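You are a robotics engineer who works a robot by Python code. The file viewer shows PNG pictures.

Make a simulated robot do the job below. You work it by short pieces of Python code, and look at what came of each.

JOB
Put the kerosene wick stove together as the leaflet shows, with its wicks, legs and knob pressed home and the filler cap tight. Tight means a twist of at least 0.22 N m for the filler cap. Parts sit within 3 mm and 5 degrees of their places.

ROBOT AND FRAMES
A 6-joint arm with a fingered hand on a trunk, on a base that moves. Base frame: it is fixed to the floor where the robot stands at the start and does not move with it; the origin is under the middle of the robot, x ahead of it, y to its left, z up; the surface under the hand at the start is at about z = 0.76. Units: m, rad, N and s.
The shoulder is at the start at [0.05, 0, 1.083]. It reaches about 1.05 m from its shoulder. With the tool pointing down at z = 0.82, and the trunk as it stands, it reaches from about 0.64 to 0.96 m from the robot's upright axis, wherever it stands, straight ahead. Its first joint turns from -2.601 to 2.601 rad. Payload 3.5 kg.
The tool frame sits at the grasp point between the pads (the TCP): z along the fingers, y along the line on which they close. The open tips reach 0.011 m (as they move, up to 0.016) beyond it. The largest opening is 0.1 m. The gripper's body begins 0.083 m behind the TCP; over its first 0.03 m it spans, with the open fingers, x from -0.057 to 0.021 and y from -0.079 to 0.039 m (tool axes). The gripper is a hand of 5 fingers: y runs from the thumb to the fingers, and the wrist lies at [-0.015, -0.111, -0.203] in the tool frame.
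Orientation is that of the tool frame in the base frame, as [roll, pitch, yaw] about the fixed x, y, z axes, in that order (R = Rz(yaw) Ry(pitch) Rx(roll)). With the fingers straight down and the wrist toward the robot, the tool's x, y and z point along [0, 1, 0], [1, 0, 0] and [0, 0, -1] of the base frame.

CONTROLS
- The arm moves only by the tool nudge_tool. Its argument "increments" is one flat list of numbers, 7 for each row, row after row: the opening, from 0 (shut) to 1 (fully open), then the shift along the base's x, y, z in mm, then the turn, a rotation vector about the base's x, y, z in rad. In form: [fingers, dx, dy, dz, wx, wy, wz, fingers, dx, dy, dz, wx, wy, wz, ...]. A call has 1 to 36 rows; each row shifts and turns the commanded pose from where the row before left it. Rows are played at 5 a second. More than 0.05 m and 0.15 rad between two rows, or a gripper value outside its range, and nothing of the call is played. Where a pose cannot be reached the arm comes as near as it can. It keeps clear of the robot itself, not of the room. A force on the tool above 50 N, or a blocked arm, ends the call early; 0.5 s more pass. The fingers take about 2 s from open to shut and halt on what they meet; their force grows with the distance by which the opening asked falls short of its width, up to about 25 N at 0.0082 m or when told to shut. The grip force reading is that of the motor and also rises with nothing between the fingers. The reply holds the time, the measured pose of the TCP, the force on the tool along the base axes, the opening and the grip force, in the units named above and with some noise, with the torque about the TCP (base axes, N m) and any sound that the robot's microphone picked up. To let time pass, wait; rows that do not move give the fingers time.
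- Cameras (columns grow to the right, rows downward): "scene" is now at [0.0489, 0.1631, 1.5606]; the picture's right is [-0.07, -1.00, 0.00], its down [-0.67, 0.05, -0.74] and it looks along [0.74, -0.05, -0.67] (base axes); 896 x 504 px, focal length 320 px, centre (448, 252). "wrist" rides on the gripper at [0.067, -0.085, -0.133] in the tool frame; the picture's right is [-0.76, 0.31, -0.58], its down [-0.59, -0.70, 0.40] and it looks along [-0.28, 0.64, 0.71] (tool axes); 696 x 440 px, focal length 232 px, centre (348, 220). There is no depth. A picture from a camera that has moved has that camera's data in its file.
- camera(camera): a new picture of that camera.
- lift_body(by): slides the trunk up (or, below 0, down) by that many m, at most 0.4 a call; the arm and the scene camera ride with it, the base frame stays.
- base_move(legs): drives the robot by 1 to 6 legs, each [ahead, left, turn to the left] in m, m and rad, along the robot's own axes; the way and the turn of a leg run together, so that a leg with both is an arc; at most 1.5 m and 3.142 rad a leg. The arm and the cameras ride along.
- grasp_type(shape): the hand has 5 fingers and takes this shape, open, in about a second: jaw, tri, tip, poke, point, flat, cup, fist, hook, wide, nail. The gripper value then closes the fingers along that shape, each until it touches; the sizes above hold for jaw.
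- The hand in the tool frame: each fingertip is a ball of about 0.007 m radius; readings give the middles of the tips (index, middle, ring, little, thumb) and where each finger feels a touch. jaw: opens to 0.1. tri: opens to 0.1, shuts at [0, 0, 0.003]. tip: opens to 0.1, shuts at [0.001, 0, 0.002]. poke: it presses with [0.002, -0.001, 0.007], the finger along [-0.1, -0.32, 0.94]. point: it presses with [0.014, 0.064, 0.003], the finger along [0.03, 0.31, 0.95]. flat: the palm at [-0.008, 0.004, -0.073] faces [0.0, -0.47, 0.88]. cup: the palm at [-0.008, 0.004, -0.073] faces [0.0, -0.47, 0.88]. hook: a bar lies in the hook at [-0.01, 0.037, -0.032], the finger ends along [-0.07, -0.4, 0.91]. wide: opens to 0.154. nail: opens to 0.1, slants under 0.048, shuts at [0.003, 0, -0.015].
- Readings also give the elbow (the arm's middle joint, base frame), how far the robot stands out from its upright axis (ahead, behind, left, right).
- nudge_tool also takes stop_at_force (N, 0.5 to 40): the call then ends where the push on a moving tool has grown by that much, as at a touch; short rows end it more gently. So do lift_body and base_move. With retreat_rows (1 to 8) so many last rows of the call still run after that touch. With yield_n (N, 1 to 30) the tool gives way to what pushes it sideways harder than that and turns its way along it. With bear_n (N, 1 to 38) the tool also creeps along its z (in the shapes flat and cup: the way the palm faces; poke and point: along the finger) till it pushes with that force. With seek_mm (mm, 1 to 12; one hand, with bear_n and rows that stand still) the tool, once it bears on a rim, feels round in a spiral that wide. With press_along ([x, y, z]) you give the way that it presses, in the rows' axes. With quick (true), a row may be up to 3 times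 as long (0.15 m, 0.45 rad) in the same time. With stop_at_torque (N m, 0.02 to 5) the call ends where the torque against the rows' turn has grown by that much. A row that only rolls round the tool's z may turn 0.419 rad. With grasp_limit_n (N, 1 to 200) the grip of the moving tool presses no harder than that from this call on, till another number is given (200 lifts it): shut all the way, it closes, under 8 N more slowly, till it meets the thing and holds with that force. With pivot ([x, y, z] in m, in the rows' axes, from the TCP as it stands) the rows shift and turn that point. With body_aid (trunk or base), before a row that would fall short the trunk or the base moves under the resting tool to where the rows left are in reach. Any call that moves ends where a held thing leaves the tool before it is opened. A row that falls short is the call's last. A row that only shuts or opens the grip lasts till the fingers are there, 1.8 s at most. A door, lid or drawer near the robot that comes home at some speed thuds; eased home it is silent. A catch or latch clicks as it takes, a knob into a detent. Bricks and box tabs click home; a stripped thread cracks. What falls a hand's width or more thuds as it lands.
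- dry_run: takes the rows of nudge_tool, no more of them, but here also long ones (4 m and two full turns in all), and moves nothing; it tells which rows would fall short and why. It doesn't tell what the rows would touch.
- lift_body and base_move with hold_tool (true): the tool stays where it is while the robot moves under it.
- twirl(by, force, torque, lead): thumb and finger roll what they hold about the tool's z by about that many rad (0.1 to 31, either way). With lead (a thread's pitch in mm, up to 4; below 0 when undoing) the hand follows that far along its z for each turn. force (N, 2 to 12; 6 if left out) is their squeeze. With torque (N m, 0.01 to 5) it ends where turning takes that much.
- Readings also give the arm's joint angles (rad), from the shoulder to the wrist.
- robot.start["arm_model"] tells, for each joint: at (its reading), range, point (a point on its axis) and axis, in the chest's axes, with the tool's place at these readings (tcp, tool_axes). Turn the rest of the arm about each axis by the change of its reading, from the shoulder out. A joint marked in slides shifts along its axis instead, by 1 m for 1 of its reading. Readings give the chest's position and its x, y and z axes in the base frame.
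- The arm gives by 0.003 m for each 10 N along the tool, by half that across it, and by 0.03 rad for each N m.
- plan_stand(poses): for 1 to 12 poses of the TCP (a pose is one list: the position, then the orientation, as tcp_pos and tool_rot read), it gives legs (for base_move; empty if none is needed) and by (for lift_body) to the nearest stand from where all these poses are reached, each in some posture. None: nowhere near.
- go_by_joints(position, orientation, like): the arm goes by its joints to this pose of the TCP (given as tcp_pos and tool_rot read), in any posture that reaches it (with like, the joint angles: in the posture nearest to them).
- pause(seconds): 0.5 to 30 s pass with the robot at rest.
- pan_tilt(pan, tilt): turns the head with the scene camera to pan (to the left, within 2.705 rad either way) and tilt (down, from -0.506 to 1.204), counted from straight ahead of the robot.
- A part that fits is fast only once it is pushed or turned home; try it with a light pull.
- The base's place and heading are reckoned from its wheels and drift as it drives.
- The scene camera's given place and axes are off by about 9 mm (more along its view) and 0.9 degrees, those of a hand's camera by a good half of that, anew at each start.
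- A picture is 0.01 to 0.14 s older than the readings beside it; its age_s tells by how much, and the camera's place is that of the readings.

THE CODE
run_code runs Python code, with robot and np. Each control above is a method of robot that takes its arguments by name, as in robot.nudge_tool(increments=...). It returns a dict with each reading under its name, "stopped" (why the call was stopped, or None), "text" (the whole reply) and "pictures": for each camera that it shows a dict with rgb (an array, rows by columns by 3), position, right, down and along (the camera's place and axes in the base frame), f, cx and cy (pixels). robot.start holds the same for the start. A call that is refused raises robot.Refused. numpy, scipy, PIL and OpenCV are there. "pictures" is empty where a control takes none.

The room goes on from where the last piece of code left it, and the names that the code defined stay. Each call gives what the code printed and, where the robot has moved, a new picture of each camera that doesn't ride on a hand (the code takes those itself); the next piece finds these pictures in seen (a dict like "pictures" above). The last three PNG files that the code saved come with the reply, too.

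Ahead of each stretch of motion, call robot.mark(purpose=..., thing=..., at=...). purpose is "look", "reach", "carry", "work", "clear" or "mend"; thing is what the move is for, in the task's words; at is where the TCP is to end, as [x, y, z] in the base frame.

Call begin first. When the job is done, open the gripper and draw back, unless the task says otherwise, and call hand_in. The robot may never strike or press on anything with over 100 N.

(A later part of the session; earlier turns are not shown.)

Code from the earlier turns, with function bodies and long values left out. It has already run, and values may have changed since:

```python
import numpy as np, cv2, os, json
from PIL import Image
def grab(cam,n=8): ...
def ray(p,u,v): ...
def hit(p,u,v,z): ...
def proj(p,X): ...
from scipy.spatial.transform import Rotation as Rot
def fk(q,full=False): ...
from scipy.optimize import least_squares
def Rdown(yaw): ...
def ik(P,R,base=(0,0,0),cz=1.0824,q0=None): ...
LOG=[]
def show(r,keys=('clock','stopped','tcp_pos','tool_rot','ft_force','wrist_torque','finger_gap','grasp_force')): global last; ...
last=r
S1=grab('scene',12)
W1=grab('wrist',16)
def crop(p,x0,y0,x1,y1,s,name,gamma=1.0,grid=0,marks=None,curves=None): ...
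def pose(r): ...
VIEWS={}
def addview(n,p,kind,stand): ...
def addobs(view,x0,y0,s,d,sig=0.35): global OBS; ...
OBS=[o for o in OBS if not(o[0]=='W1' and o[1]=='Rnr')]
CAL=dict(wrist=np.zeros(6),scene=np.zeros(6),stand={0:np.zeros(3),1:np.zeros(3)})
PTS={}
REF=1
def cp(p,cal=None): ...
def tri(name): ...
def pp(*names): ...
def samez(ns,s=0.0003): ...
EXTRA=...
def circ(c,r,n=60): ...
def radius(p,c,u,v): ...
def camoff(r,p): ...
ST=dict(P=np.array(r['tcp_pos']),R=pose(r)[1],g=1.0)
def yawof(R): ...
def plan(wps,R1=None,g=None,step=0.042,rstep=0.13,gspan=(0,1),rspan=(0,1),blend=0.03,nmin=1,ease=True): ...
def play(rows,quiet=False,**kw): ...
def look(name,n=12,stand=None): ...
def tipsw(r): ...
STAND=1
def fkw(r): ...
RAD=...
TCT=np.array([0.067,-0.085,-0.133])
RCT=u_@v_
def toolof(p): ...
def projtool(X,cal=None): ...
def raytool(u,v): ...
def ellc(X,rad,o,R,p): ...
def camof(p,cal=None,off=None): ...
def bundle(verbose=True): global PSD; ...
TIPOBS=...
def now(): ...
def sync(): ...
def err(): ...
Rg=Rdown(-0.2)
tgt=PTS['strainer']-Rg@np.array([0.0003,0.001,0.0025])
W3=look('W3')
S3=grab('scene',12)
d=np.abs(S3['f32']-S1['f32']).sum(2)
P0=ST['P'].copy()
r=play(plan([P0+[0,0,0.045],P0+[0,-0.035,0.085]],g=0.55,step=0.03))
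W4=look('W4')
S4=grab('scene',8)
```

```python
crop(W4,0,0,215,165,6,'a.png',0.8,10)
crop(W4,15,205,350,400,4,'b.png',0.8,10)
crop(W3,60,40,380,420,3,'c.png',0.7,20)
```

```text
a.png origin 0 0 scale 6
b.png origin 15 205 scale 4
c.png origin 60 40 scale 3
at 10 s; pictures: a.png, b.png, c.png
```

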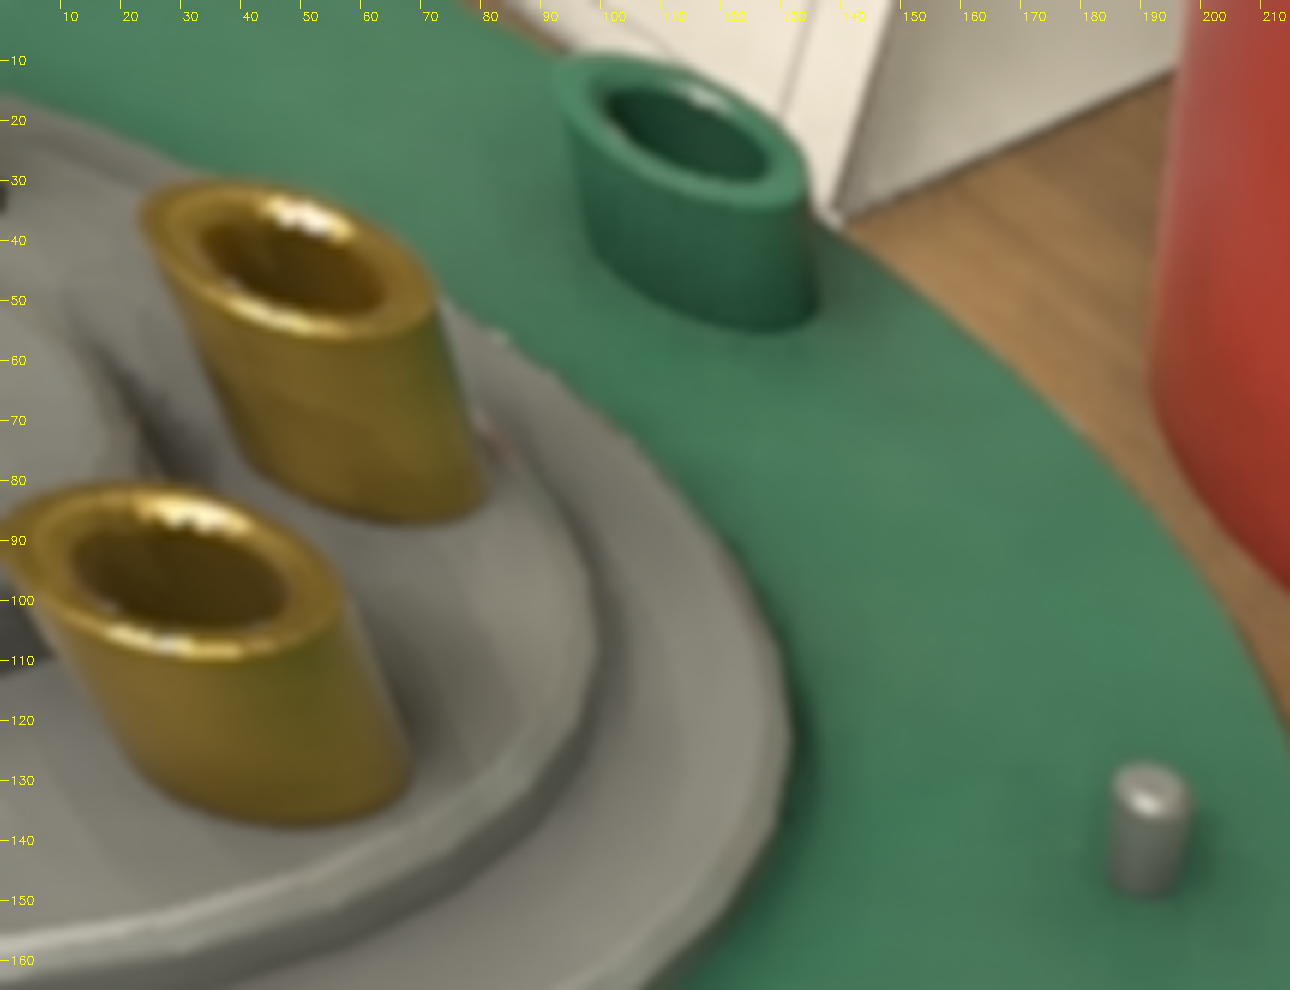

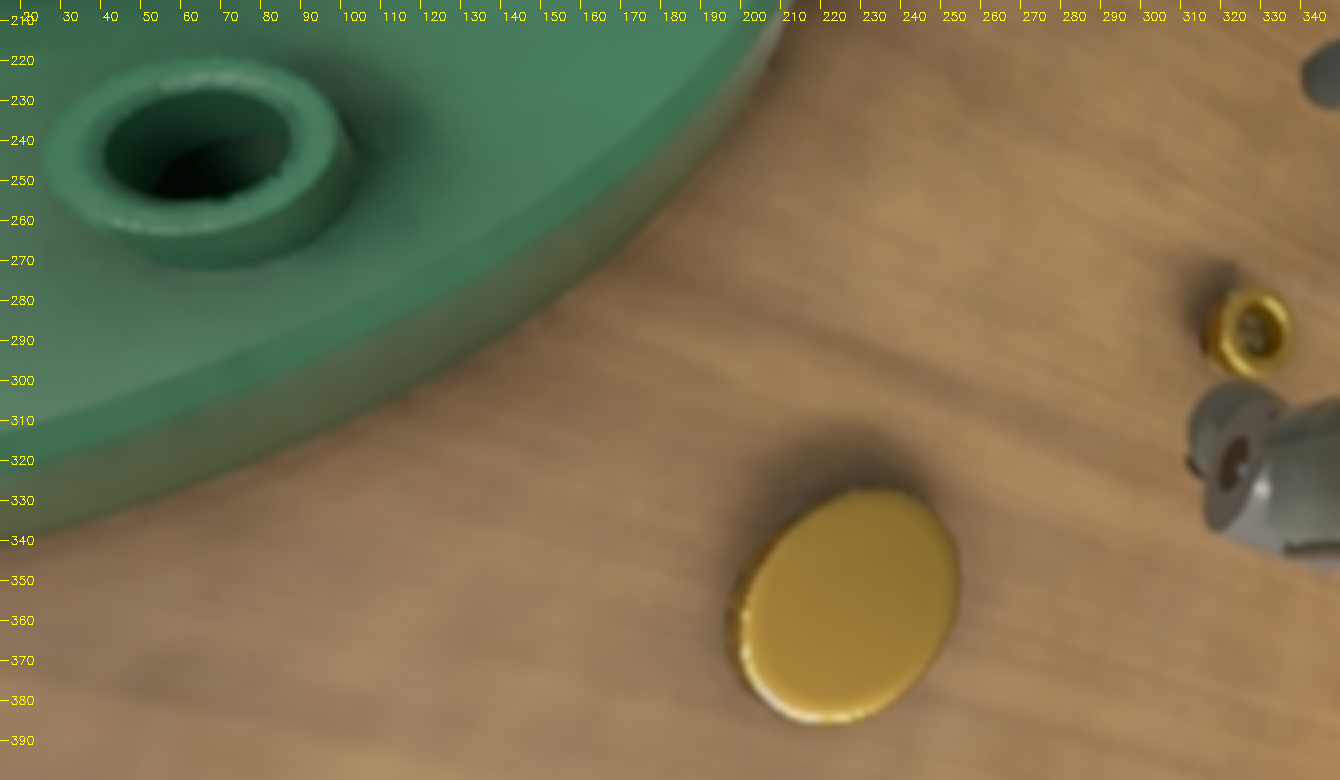

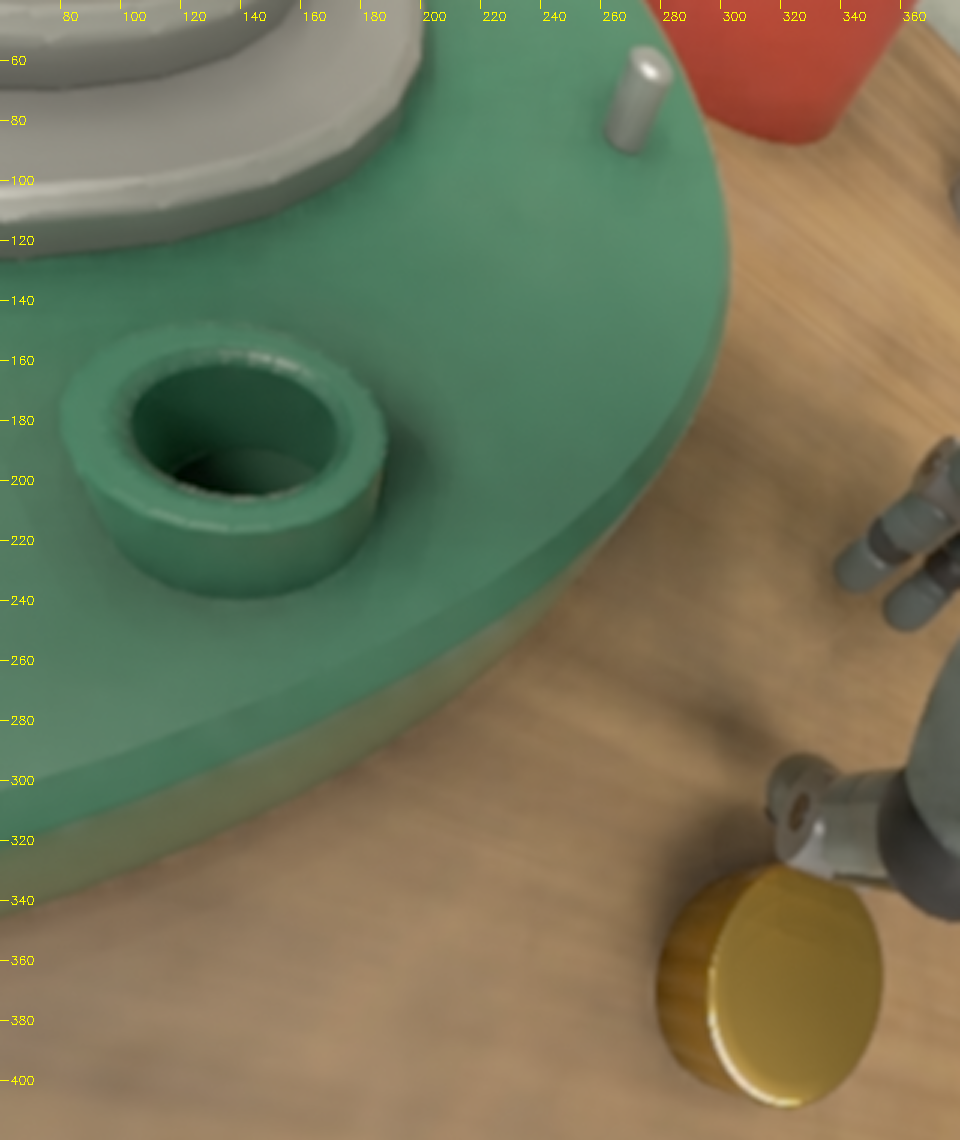

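```python
addobs('W4',0,0,6,dict(Tfr=(289,260),Tr=(172,571),Sf=(681,130),spin=(1151,790)),0.5)
addobs('W4',15,205,4,dict(Sr=(193,147),cap=(849,605),str2=(1258,332)),0.5)
addobs('W4',0,0,2,dict(inner=(741,203),outer=(880,262)),0.7)
addobs('W3',60,40,3,dict(Sr=(223,427),spin=(651,66),cap=(796,984)),0.6)
addobs('W3',0,0,2,dict(inner=(867,133),outer=(992,218),eye3=(983,690)),0.7)
addobs('S4',510,215,8,dict(str2=(504,460),cap=(392,602),Sr=(143,460),spin=(102,294)),0.35)
RAD['str2']=.013
EXTRA.append(samez(['strainer','str2'],0.0002))
def camof(p,cal=None,off=None):
    cal=cal or CAL
    R=np.array([p['right'],p['down'],p['along']]).T; u,_,vt=np.linalg.svd(R); R=u@vt
    e=cal[p['kind']]; o=np.array(p['position'])+R@e[:3]; R=R@Rot.from_rotvec(e[3:]).as_matrix()
    s=cal['stand'].get(p['stand'],np.zeros(3))
    if np.any(s):
        Rz=Rot.from_euler('z',s[2]).as_matrix(); o=Rz@o+[s[0],s[1],0]; R=Rz@R
    if off is None: off=p.get('off')
    if off is not None: o=o+off[:3]; R=Rot.from_rotvec(off[3:]).as_matrix()@R
    return o,R
VS=np.array([.0013]*3+[.002]*3)
def bundle(verbose=True,last_n=99):
    names=sorted({o[1] for o in OBS}); st=[s for s in sorted({VIEWS[o[0]]['stand'] for o in OBS}) if s!=REF]
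    ix={n:i for i,n in enumerate(names)}; byv={}
    for o in OBS: byv.setdefault(o[0],[]).append(o)
    vs=list(byv)
    x0=np.r_[CAL['wrist'],CAL['scene'],np.ravel([CAL['stand'].get(s,np.zeros(3)) for s in st]),np.ravel([VIEWS[v].get('off',np.zeros(6)) for v in vs]),np.ravel([PTS[n] if n in PTS else tri(n) for n in names])]
    n1=12+3*len(st); n0=n1+6*len(vs)
    byv={v:(np.array([ix[o[1]] for o in l]),np.array([[o[2],o[3]] for o in l]),np.array([o[4] for o in l]),l,np.array([RAD.get(o[1],0) for o in l])) for v,l in byv.items()}
    def unp(x):
        cal=dict(wrist=x[:6],scene=x[6:12],stand={s:x[12+3*i:15+3*i] for i,s in enumerate(st)}); cal['stand'][REF]=np.zeros(3)
        return cal,x[n1:n0].reshape(-1,6),x[n0:].reshape(-1,3)
    cache={}
    def f(x):
        cal,vo,X=unp(x); r=[]
        for j,(v,(ii,uv,sg,l,rad)) in enumerate(byv.items()):
            p=VIEWS[v]; key=(v,x[:n1].tobytes(),vo[j].tobytes())
            if key not in cache: cache[key]=camof(p,cal,vo[j])
            o,R=cache[key]; r.append(((ellc(X[ii],rad,o,R,p)-uv)/sg[:,None]).ravel())
        r+= [x[:3]/0.003,x[3:6]/0.006,x[6:9]/0.007,x[9:12]/0.011,(vo/VS).ravel()]
        for s in st: r.append(cal['stand'][s]/[0.006,0.006,0.008])
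        r.append((X[:,2]-0.8)/0.3)
        if TIPOBS:
            r.append(((projtool([t[0] for t in TIPOBS],cal)-np.array([t[1:3] for t in TIPOBS]))/np.array([t[3] for t in TIPOBS])[:,None]).ravel())
        d={n:X[i] for n,i in ix.items()}
        for e in EXTRA: r.append(np.ravel(e(d,cal)))
        return np.concatenate(r)
    s=least_squares(f,x0,x_scale=0.001,loss='soft_l1',f_scale=2.0,max_nfev=12)
    cal,vo,X=unp(s.x); CAL['wrist']=cal['wrist']; CAL['scene']=cal['scene']; CAL['stand'].update(cal['stand']); PTS.update({n:X[i].copy() for n,i in ix.items()})
    for j,v in enumerate(vs): VIEWS[v]['off']=vo[j].copy()
    C=np.linalg.pinv(s.jac.T@s.jac); sd=np.sqrt(np.diag(C)); global PSD; PSD={n:sd[n0+3*i:n0+3*i+3] for n,i in ix.items()}
    if verbose:
        print('wrist',(cal['wrist']*1000).round(1),'sd',(sd[:6]*1000).round(1)); print('scene',(cal['scene']*1000).round(1),'stand',{k:(v*1000).round(1).tolist() for k,v in cal['stand'].items()})
        k=0
        for j,(v,(ii,uv,sg,l,rad)) in enumerate(byv.items()):
            e=s.fun[k:k+2*len(ii)].reshape(-1,2)*sg[:,None]; k+=2*len(ii)
            bad=[(l[i][1],e[i].round(1).tolist()) for i in range(len(l)) if np.abs(e[i]/sg[i]).max()>2.5]
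            if bad or j>=len(vs)-last_n: print(v,'rms %.2f'%np.sqrt((e**2).mean()),'off',(vo[j]*1000).round(1),bad)
def truetool(p):
    o,Rc=camof(p); e=CAL['wrist']; R=Rc@(RCT@Rot.from_rotvec(e[3:]).as_matrix()).T
    return o-R@(TCT+RCT@e[:3]),R
bundle(); pp('strainer','str2','cap','neck','Sr','Tr','spin','eye3','boss')
for v,c in dict(W2=(526,-35.8,839.1),W3=(522.5,-34.4,784.9),W4=(522.5,-69.4,869.9)).items():
    T=truetool(VIEWS[v])[0]*1000; print(v,T.round(1),'-cmd',(T-c).round(1),'-read',(T-np.array(VIEWS[v]['r']['tcp_pos'])*1000).round(1),'-fk',(T-fkw(VIEWS[v]['r'])[0]*1000).round(1))
print((truetool(W1)[0]*1000).round(1))
```

```text
wrist [ 2.1  1.8  0.   4.  -4.9  2.7] sd [1.1 1.1 2.7 3.8 3.7 4.4]
scene [-1.1 -4.4  0.3 -0.7 13.2 -5.3] stand {0: [-2.6, 3.0, 1.7], 1: [0.0, 0.0, 0.0]}
S0 rms 0.13 off [ 0.3  0.1 -0.4 -0.8  0.3  0.5] []
S1 rms 0.14 off [-0.1  0.1  0.5  0.8 -0.3 -0.6] []
W1 rms 0.29 off [-0.2  0.4  0.2 -0.5 -0.6  0.9] []
W0 rms 0.18 off [-0.5  0.1 -0.1  0.1  0.5 -0.1] []
W2 rms 0.15 off [ 0.3 -0.2 -1.  -0.5  0.7  0.2] []
W4 rms 0.25 off [-0.4  0.   0.9  0.7  0.4 -0.1] []
W3 rms 0.33 off [ 0.6 -0.3 -0.1  1.  -1.4 -0.3] []
S4 rms 0.12 off [-0.1 -0.1  0.  -0.4  0.  -0.1] []
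strainer [523.4 -35.8 785.8] +- [2.1 1.7 3. ]
str2 [ 533.3 -107.3  785.8] +- [2.2 2.1 3. ]
cap [456.7 -32.3 788.5] +- [1.9 1.7 2.7]
neck [445.5 161.5 837.6] +- [2.2 1.8 2.8]
Sr [487.8  71.  842.8] +- [2.  1.5 2.5]
Tr [541.8 114.8 862.8] +- [2.2 1.6 2.5]
spin [587.7  62.8 841.2] +- [2.3 1.5 2.6]
eye3 [ 505.6 -233.3  777.4] +- [2.2 2.7 2.8]
boss [544.8 153.6 850.8] +- [2.4 1.7 2.8]
W2 [525.8 -37.7 842.8] -cmd [-0.2 -1.9  3.7] -read [ 0.8  0.1 -0.3] -fk [ 0.6 -1.6  0. ]
W3 [520.1 -35.4 786.3] -cmd [-2.4 -1.   1.4] -read [-0.1  0.5  0.1] -fk [ 2.6 -1.2  0.2]
W4 [521.9 -70.7 873. ] -cmd [-0.6 -1.3  3.1] -read [ 0.3 -0.8 -0.2] -fk [ 1.3 -1.8  1.1]
[ 472.   -71.6 1054.3]
at 10 s; pictures: none, as the robot has not moved
```

```python
def meas():
    Pc,Rc=now(); P,R=pose(last)
    return 0.65*P+0.35*Pc, Rot.from_rotvec(0.5*Rot.from_matrix(Rc@R.T).as_rotvec()).as_matrix()@R
def sync(): ST['P'],ST['R']=meas()
def look(name,n=12):
    p=grab('wrist',n); p['r']={k:v for k,v in last.items() if k!='pictures'}
    P,R=meas(); p['given']=(p['position'],p['right'],p['down'],p['along']); Rc=R@RCT
    p.update(position=P+R@TCT,right=Rc[:,0],down=Rc[:,1],along=Rc[:,2],P=P,R=R)
    addview(name,p,'wrist',STAND); return p
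def play(rows,**kw):
    r=robot.nudge_tool(increments=[float(x) for row in rows for x in row],**kw)
    for row in rows:
        ST['P']=ST['P']+np.array(row[1:4])/1000; ST['R']=Rot.from_rotvec(row[4:7]).as_matrix()@ST['R']
    ST['g']=rows[-1][0]
    global last; last=r; LOG.append({k:v for k,v in r.items() if k!='pictures'})
    P,R=meas()
    print('t=%.1f n=%d P'%(r['clock'],len(rows)),(P*1000).round(1),'yaw %.3f'%yawof(R),'err',((P-ST['P'])*1000).round(1),(Rot.from_matrix(R@ST['R'].T).as_rotvec()*1000).round(0),'F',r['ft_force'],'T',r['wrist_torque'],'gap',r['finger_gap'],'grip',r['grasp_force'],('STOP '+str(r['stopped'])) if r['stopped'] else '')
    for k in r:
        if k not in robot.start and not k.startswith('joints allow'): print('    ',k,':',r[k])
    if r['stopped'] or any(k in kw for k in('bear_n','yield_n','pivot')): ST['P'],ST['R']=P,R
    return r
VS=np.array([.0008]*3+[.0017]*3)
robot.mark(purpose='reach',thing='strainer of the filler neck',at=[0.532,-0.107,0.789])
sync()
Rg=Rdown(-0.2); tgt=PTS['str2']-Rg@np.array([0.0003,0.001,0.002])+[0.0015,0,0.0015]
r=play(plan([tgt+[0,0,0.045],tgt],Rg,g=0.5,step=0.022))
W5=look('W5'); print(r['fingertips'])
def near(p,name='a.png',box=(260,190,420,350),s=7,pts=(),cs=(),g=0.75):
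    q=cp(p)
    return crop(p,*box,s,name,g,10,marks=[projtool(t) for t in np.array(p['r']['fingertips'])[[0,1,4]]]+[proj(q,PTS[k] if isinstance(k,str) else k) for k in pts],curves=[proj(q,circ(PTS[k] if isinstance(k,str) else k,rr)) for k,rr in cs])
near(W5,pts=['str2'],cs=[('str2',.013)]);
```

```text
t=12.0 n=7 P [ 533.  -108.5  787.2] yaw -0.200 err [-0.8 -1.1 -2.1] [-0.  1. -0.] F [0.5, 0.9, -0.2] T [0.01, 0.01, -0.01] gap 0.0525 grip 0.0 
[[0.0086, 0.0333, 0.0039], [-0.0094, 0.0315, 0.0042], [-0.0226, -0.0172, -0.0408], [-0.0329, -0.016, -0.0484], [0.0001, -0.0327, 0.0033]]
a.png origin 260 190 scale 7
at 12 s; pictures: scene, a.png
```

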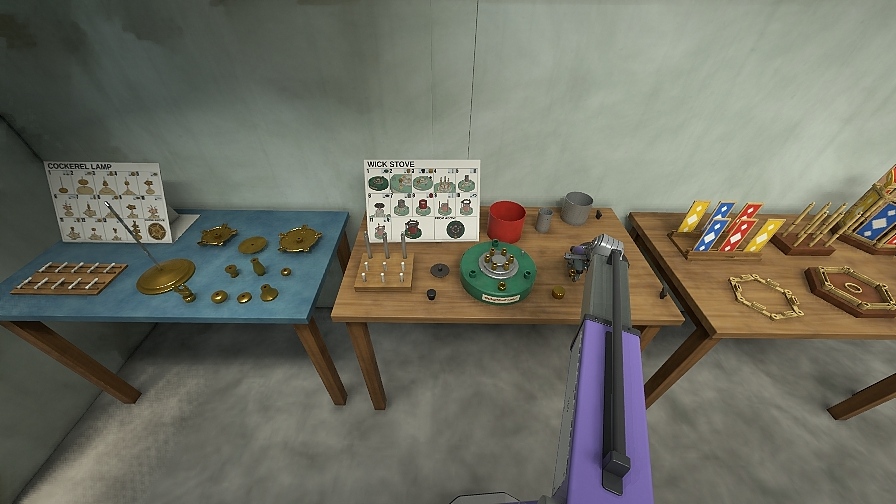

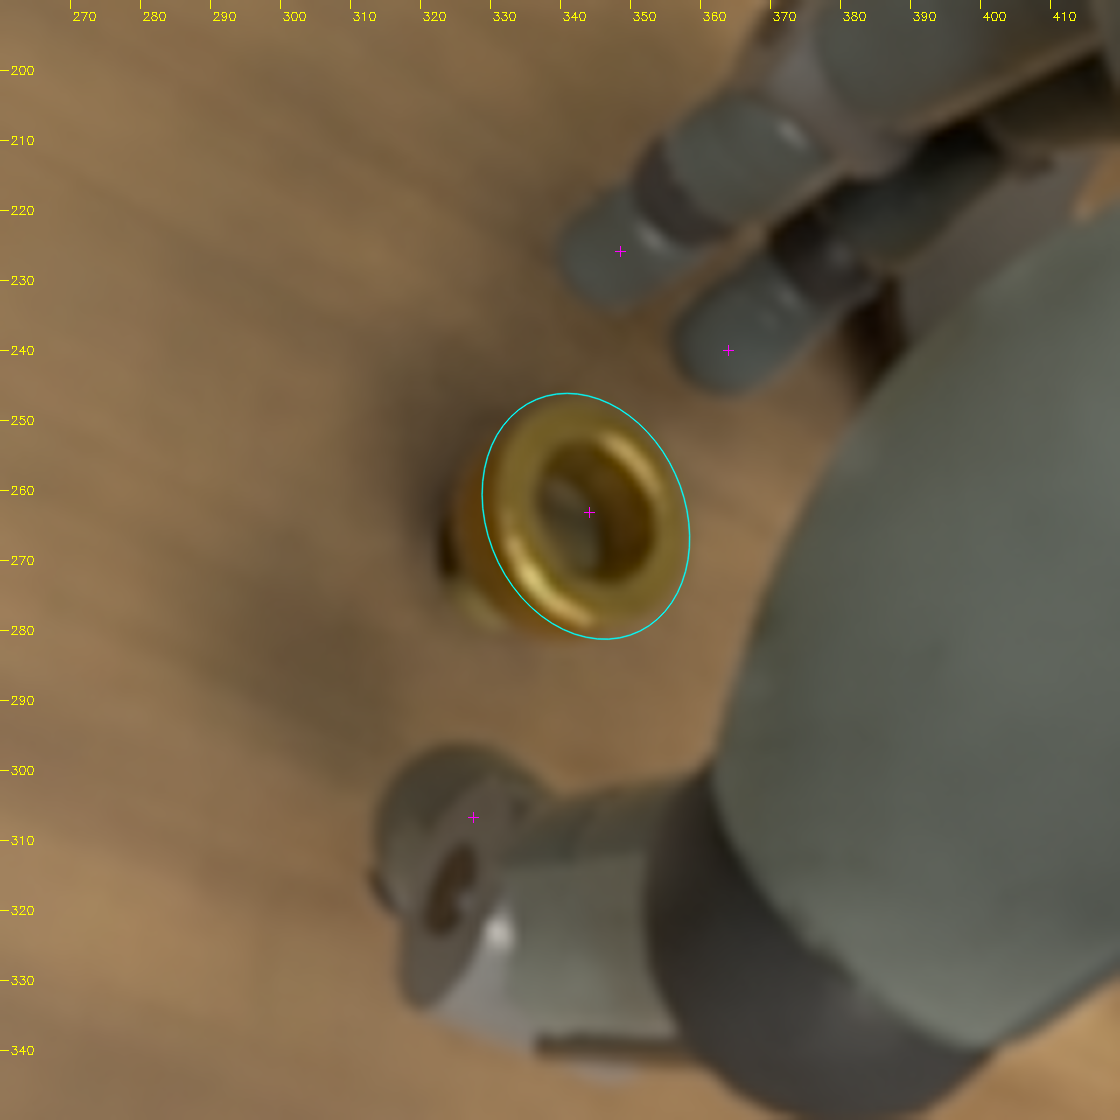

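```python
r=play([[0,0,0,0,0,0,0]],grasp_limit_n=10); print(r['fingertips'])
W6=look('W6'); near(W6,pts=['str2'],cs=[('str2',.0125)]);
```

```text
t=14.2 n=1 P [ 532.9 -108.5  787.6] yaw -0.201 err [-0.9 -1.1 -1.6] [-1.  1. -1.] F [-0.3, 0.7, 0.6] T [0.02, 0.03, -0.01] gap 0.017 grip 7.5 
     mean force : [0.03, -0.16, 0.24]
     touch : [[0.0061, 0.0066, 0.0051], [-0.006, 0.0084, 0.0044], None, None, [-0.0009, -0.0144, 0.0052]]
[[0.0079, 0.0112, 0.0035], [-0.0078, 0.0115, 0.0037], [-0.0231, -0.0163, -0.0427], [-0.0334, -0.0178, -0.0511], [-0.0002, -0.0185, 0.0045]]
a.png origin 260 190 scale 7
at 14 s; pictures: scene, a.png
```

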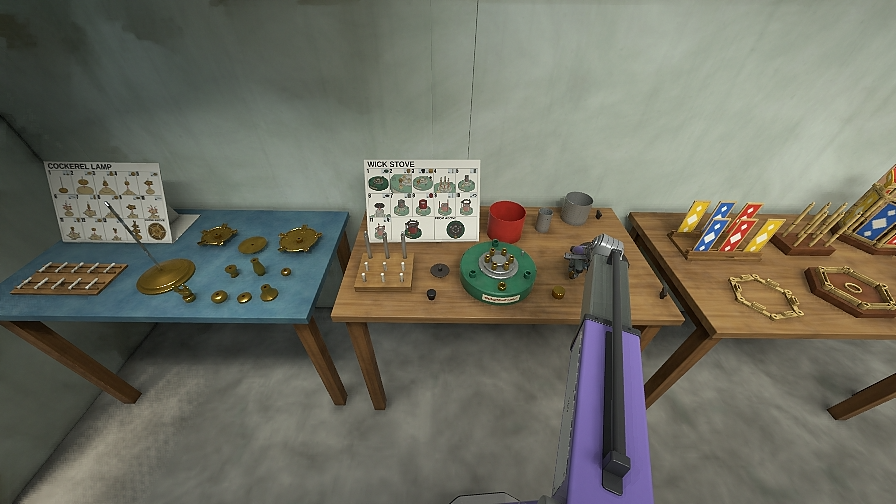

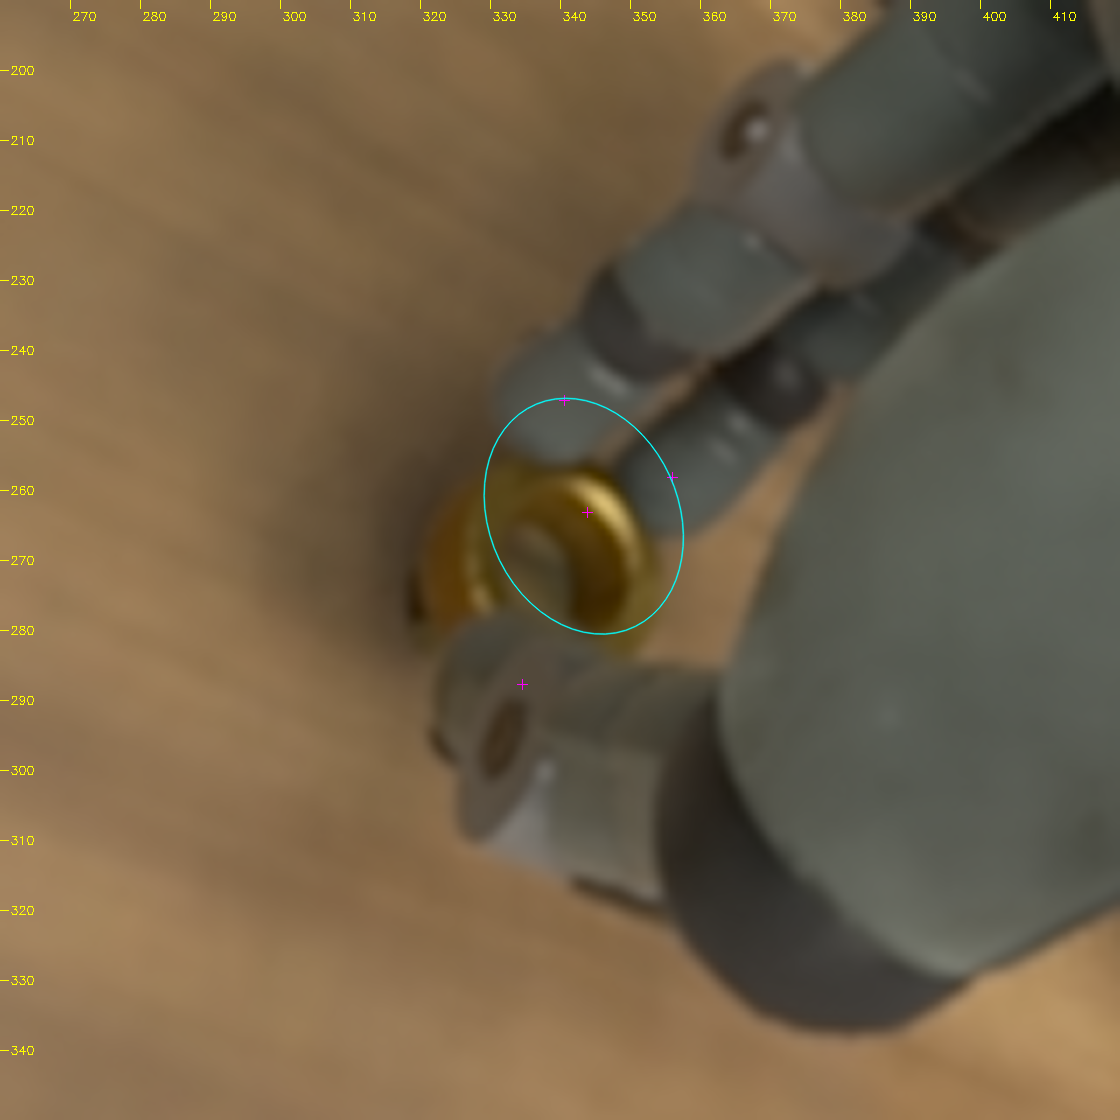

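```python
def toolhit(u,v,z):
    o,d=raytool(u,v); return o+d*(z-o[2])/d[2]
def circ3(T):
    T=np.array([t for t in T if t is not None]); A=np.c_[2*T[:,:2],np.ones(len(T))]; s=np.linalg.lstsq(A,(T[:,:2]**2).sum(1),rcond=None)[0]
    return s[:2],np.sqrt(s[2]+s[:2]@s[:2])
print(circ3(r['touch']), circ3(np.array(r['fingertips'])[[0,1,4]]))
for z in (0,0.002,0.004,0.006,0.008): print(z,(toolhit(260+563/7,190+560/7,z)*1000).round(1),(toolhit(260+594/7,190+514/7,z)*1000).round(1))
cs=[projtool(circ(toolhit(260+563/7,190+560/7,0.004),rr)) for rr in (.012,.007)]
crop(W6,310,235,370,300,16,'a.png',0.55,10,curves=cs)
crop(W5,310,235,370,300,16,'b.png',0.55,10)
```

```text
(array([-0.00144528, -0.00255157]), np.float64(0.011860965606349696)) (array([-0.00021544, -0.00254124]), np.float64(0.015958763227280466))
0 [ 2.6 -7.1  0. ] [ 1.3 -0.6  0. ]
0.002 [ 1.7 -6.   2. ] [0.3 0.6 2. ]
0.004 [ 0.8 -4.8  4. ] [-0.6  1.9  4. ]
0.006 [-0.1 -3.6  6. ] [-1.5  3.2  6. ]
0.008 [-1.  -2.4  8. ] [-2.5  4.5  8. ]
a.png origin 310 235 scale 16
b.png origin 310 235 scale 16
at 14 s; pictures: a.png, b.png
```

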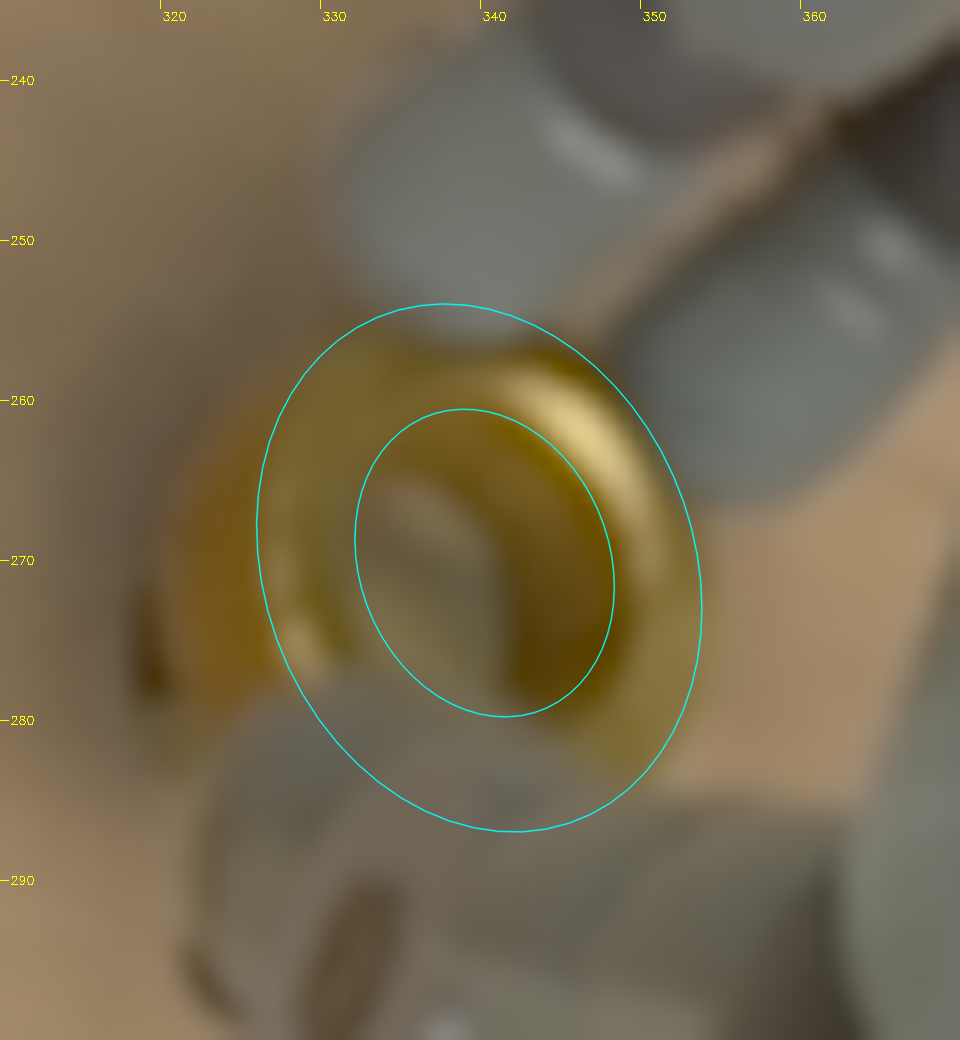

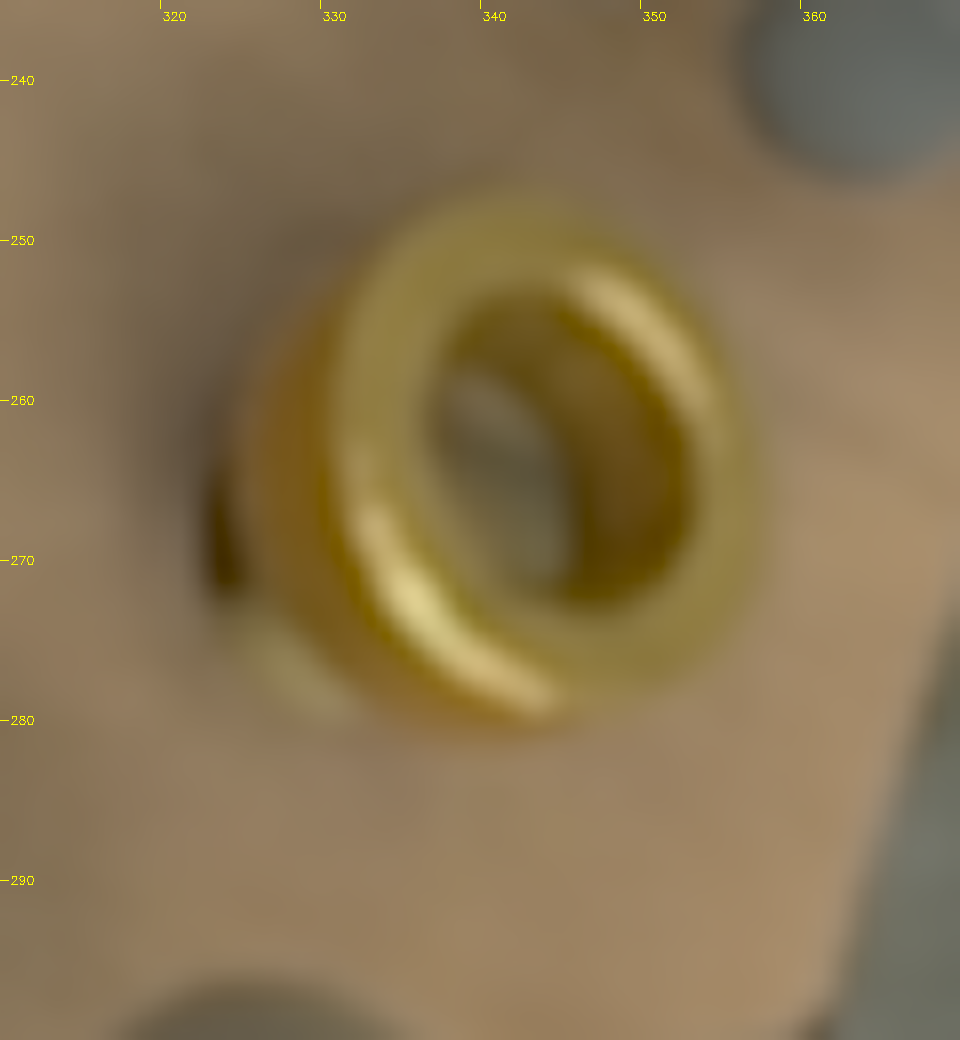

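```python
d=ST['R']@np.array([0,-0.002,0.005])*1000
r=play([[0.26,0,0,0,0,0,0],[0.26,*d,0,0,0],[0,0,0,0,0,0,0]],grasp_limit_n=12); print(r['fingertips'])
print(circ3(r['touch']), circ3(np.array(r['fingertips'])[[0,1,4]]))
W7=look('W7'); crop(W7,310,235,370,300,16,'a.png',0.55,10);
```

```text
t=16.3 n=3 P [ 530.8 -107.1  781.7] yaw -0.200 err [-1.  -0.1 -2.6] [-1.  2.  0.] F [0.5, -0.4, -1.0] T [-0.03, 0.02, -0.03] gap 0.0165 grip 7.8 
     touch : [[0.0059, 0.0095, 0.0045], [-0.0062, 0.011, 0.0037], None, None, [0.0, -0.0115, 0.0028]]
[[0.0095, 0.0139, 0.0046], [-0.0084, 0.0151, 0.0036], [-0.0228, -0.0175, -0.0425], [-0.0331, -0.0158, -0.0499], [0.0002, -0.0165, 0.0023]]
(array([-0.00139335,  0.00022028]), np.float64(0.011802808943944155)) (array([-0.00040152,  0.00030655]), np.float64(0.016817310241231762))
a.png origin 310 235 scale 16
at 16 s; pictures: scene, a.png
```

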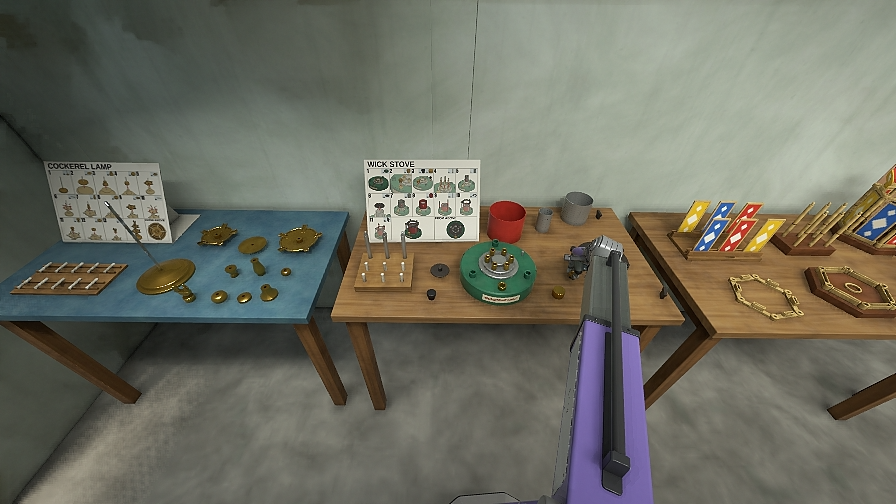

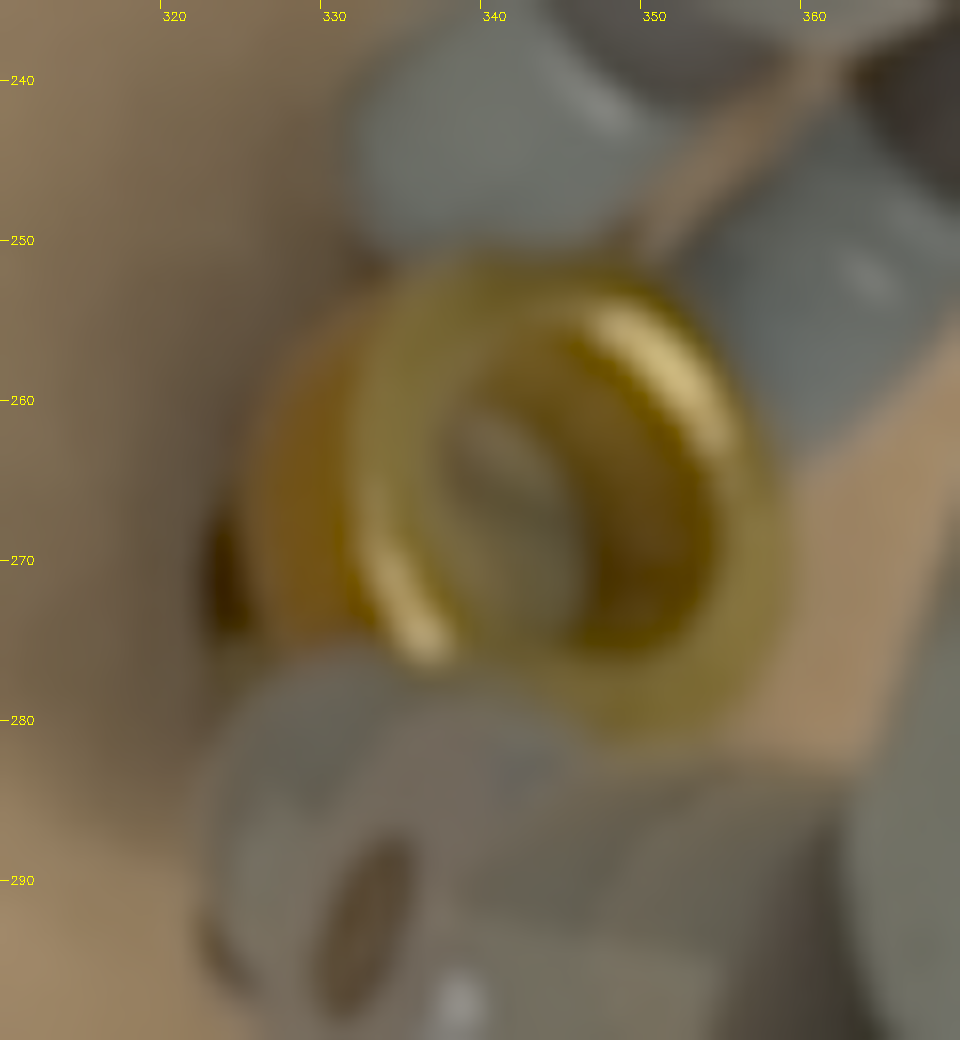

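```python
addobs('W5',310,235,16,dict(str2=(552,452)),0.4)
addobs('W6',310,235,16,dict(str3=(484,563)),0.5)
addobs('W7',310,235,16,dict(str4=(572,503)),0.5)
RAD.update(strainer=.012,str2=.012,str3=.012,str4=.012)
def inhand(view,name,xy,s=0.0006):
    def f(d,cal):
        p=VIEWS[view]; o=p['P']+p.get('off',np.zeros(6))[:3]; return ((p['R'].T@(d[name]-o))[:2]-xy)/s
    return f
EXTRA+= [samez(['str2','str3','str4'],0.0002),inhand('W6','str3',np.array([-0.0005,-0.0026])),inhand('W7','str4',np.array([-0.0006,0.0003]))]
PTS['str3']=PTS['str2'].copy(); PTS['str4']=PTS['str2'].copy()
bundle(last_n=3); pp('str2','str4','cap','neck','Sr','Tr','spin','eye3','boss')
print('top in hand',(W7['R'].T@(PTS['str4']-W7['P'])*1000).round(1))
robot.mark(purpose='carry',thing='strainer into the filler neck',at=[0.446,0.161,0.842])
sync(); P0=ST['P'].copy(); tgt=PTS['neck']+[0,0,0.036]
r=play(plan([P0+[0,0,0.085],[tgt[0]+0.01,tgt[1]-0.04,0.895],tgt],Rdown(-0.1),blend=0.05)); print(r['fingertips'])
W8=look('W8'); near(W8,box=(250,200,410,360),pts=['neck'],cs=[('neck',.013)])
crop(W8,0,0,696,440,2,'b.png',0.8,50,marks=[proj(cp(W8),PTS[k]) for k in PTS if (PTS[k]-W8['position'])@W8['along']>0.02]);
```

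```text
wrist [ 2.5  1.7  3.6  4.  -5.4  0.9] sd [0.9 0.9 1.9 3.4 3.1 4. ]
scene [-0.3 -4.5  2.8 -1.2 13.5 -6.4] stand {0: [-2.4, 2.5, 2.2], 1: [0.0, 0.0, 0.0]}
W5 rms 0.06 off [-0.2  0.3 -0.3  0.3  0.2  0. ] []
W6 rms 0.03 off [-0.1 -0.1  0.  -0.1  0.1 -0.1] []
W7 rms 0.11 off [ 0.5 -0.1  0.3 -0.2 -0.4  0.1] []
str2 [ 536.3 -109.8  782.2] +- [1.  1.  1.5]
str4 [ 530.7 -107.7  782.2] +- [0.6 0.6 1.5]
cap [458.9 -34.2 786.1] +- [1.2 1.2 1.8]
neck [447.5 159.9 834.9] +- [1.6 1.4 2.1]
Sr [489.9  69.4 840.1] +- [1.3 1.1 1.8]
Tr [544.  113.3 860.2] +- [1.5 1.2 1.8]
spin [590.   61.3 838.7] +- [1.6 1.2 1.9]
eye3 [ 508.1 -235.6  774.8] +- [1.5 2.1 2.1]
boss [546.9 152.2 848.1] +- [1.8 1.4 2.2]
top in hand [-0.6  0.  -0.5]
t=18.9 n=11 P [447.1 158.3 871.8] yaw -0.101 err [-0.4 -1.7  0.9] [ 0. -2. -1.] F [0.0, 0.2, -0.2] T [0.0, 0.01, 0.01] gap 0.0132 grip 8.5 
     touch : [[0.0064, 0.0088, 0.0029], [-0.0069, 0.0094, 0.0054], None, None, [0.0005, -0.0114, 0.0026]]
[[0.0098, 0.0134, 0.004], [-0.0093, 0.0135, 0.0035], [-0.0229, -0.0196, -0.0554], [-0.0318, -0.0171, -0.0631], [0.0002, -0.0165, 0.0023]]
a.png origin 250 200 scale 7
b.png origin 0 0 scale 2
at 19 s; pictures: scene, a.png, b.png
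```

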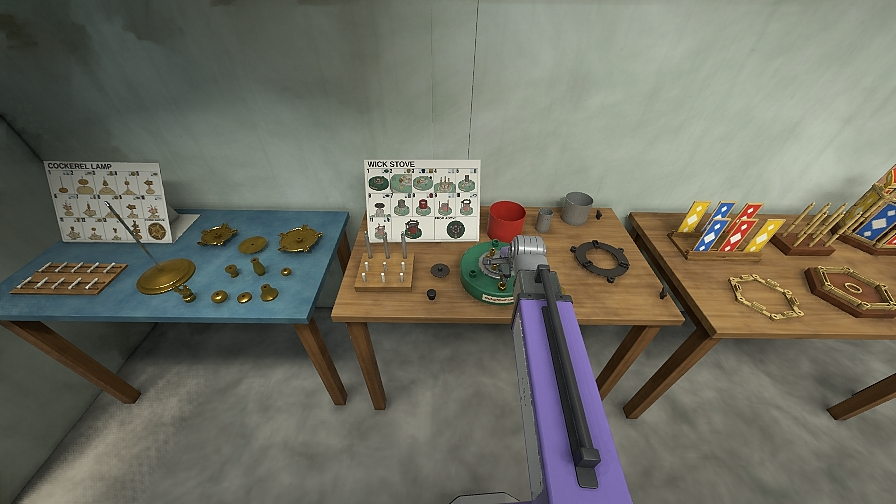

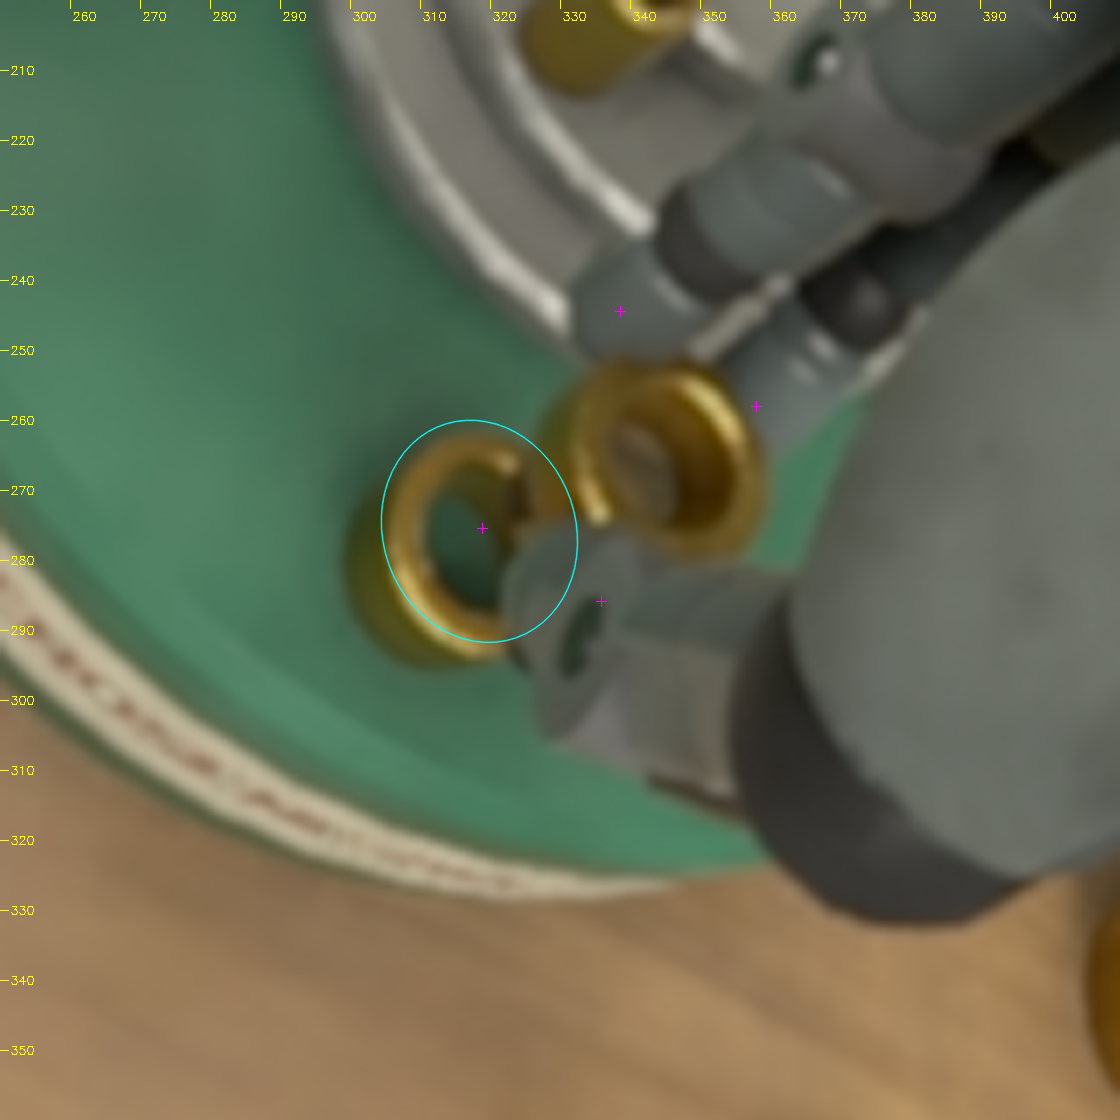

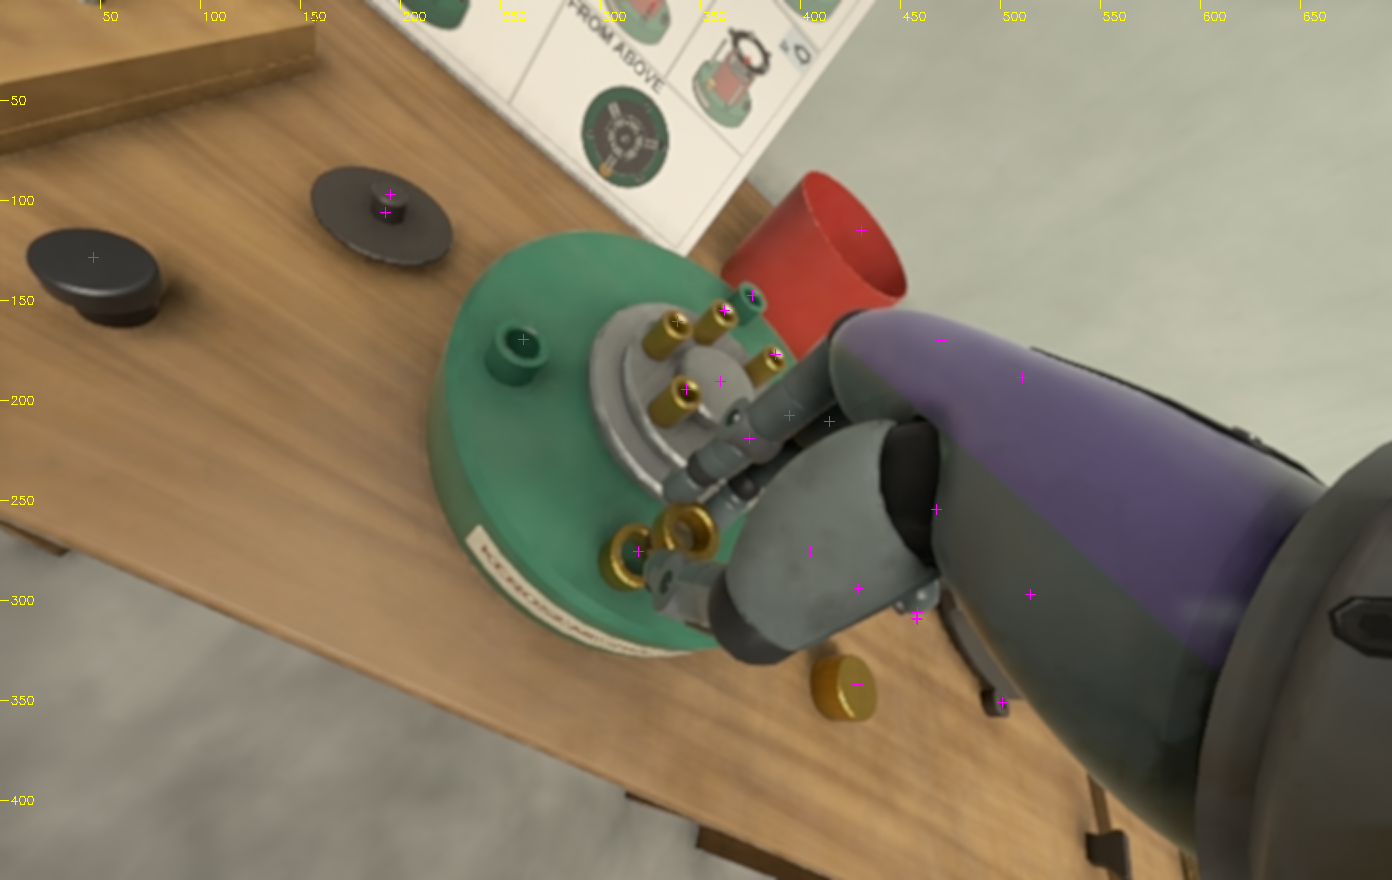

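```python
crop(W8,235,130,405,230,8,'a.png',0.75,10)
crop(W8,0,70,240,180,6,'b.png',0.6,10)
crop(W8,290,240,370,305,14,'c.png',0.6,10);
```

```text
a.png origin 235 130 scale 8
b.png origin 0 70 scale 6
c.png origin 290 240 scale 14
at 19 s; pictures: a.png, b.png, c.png
```

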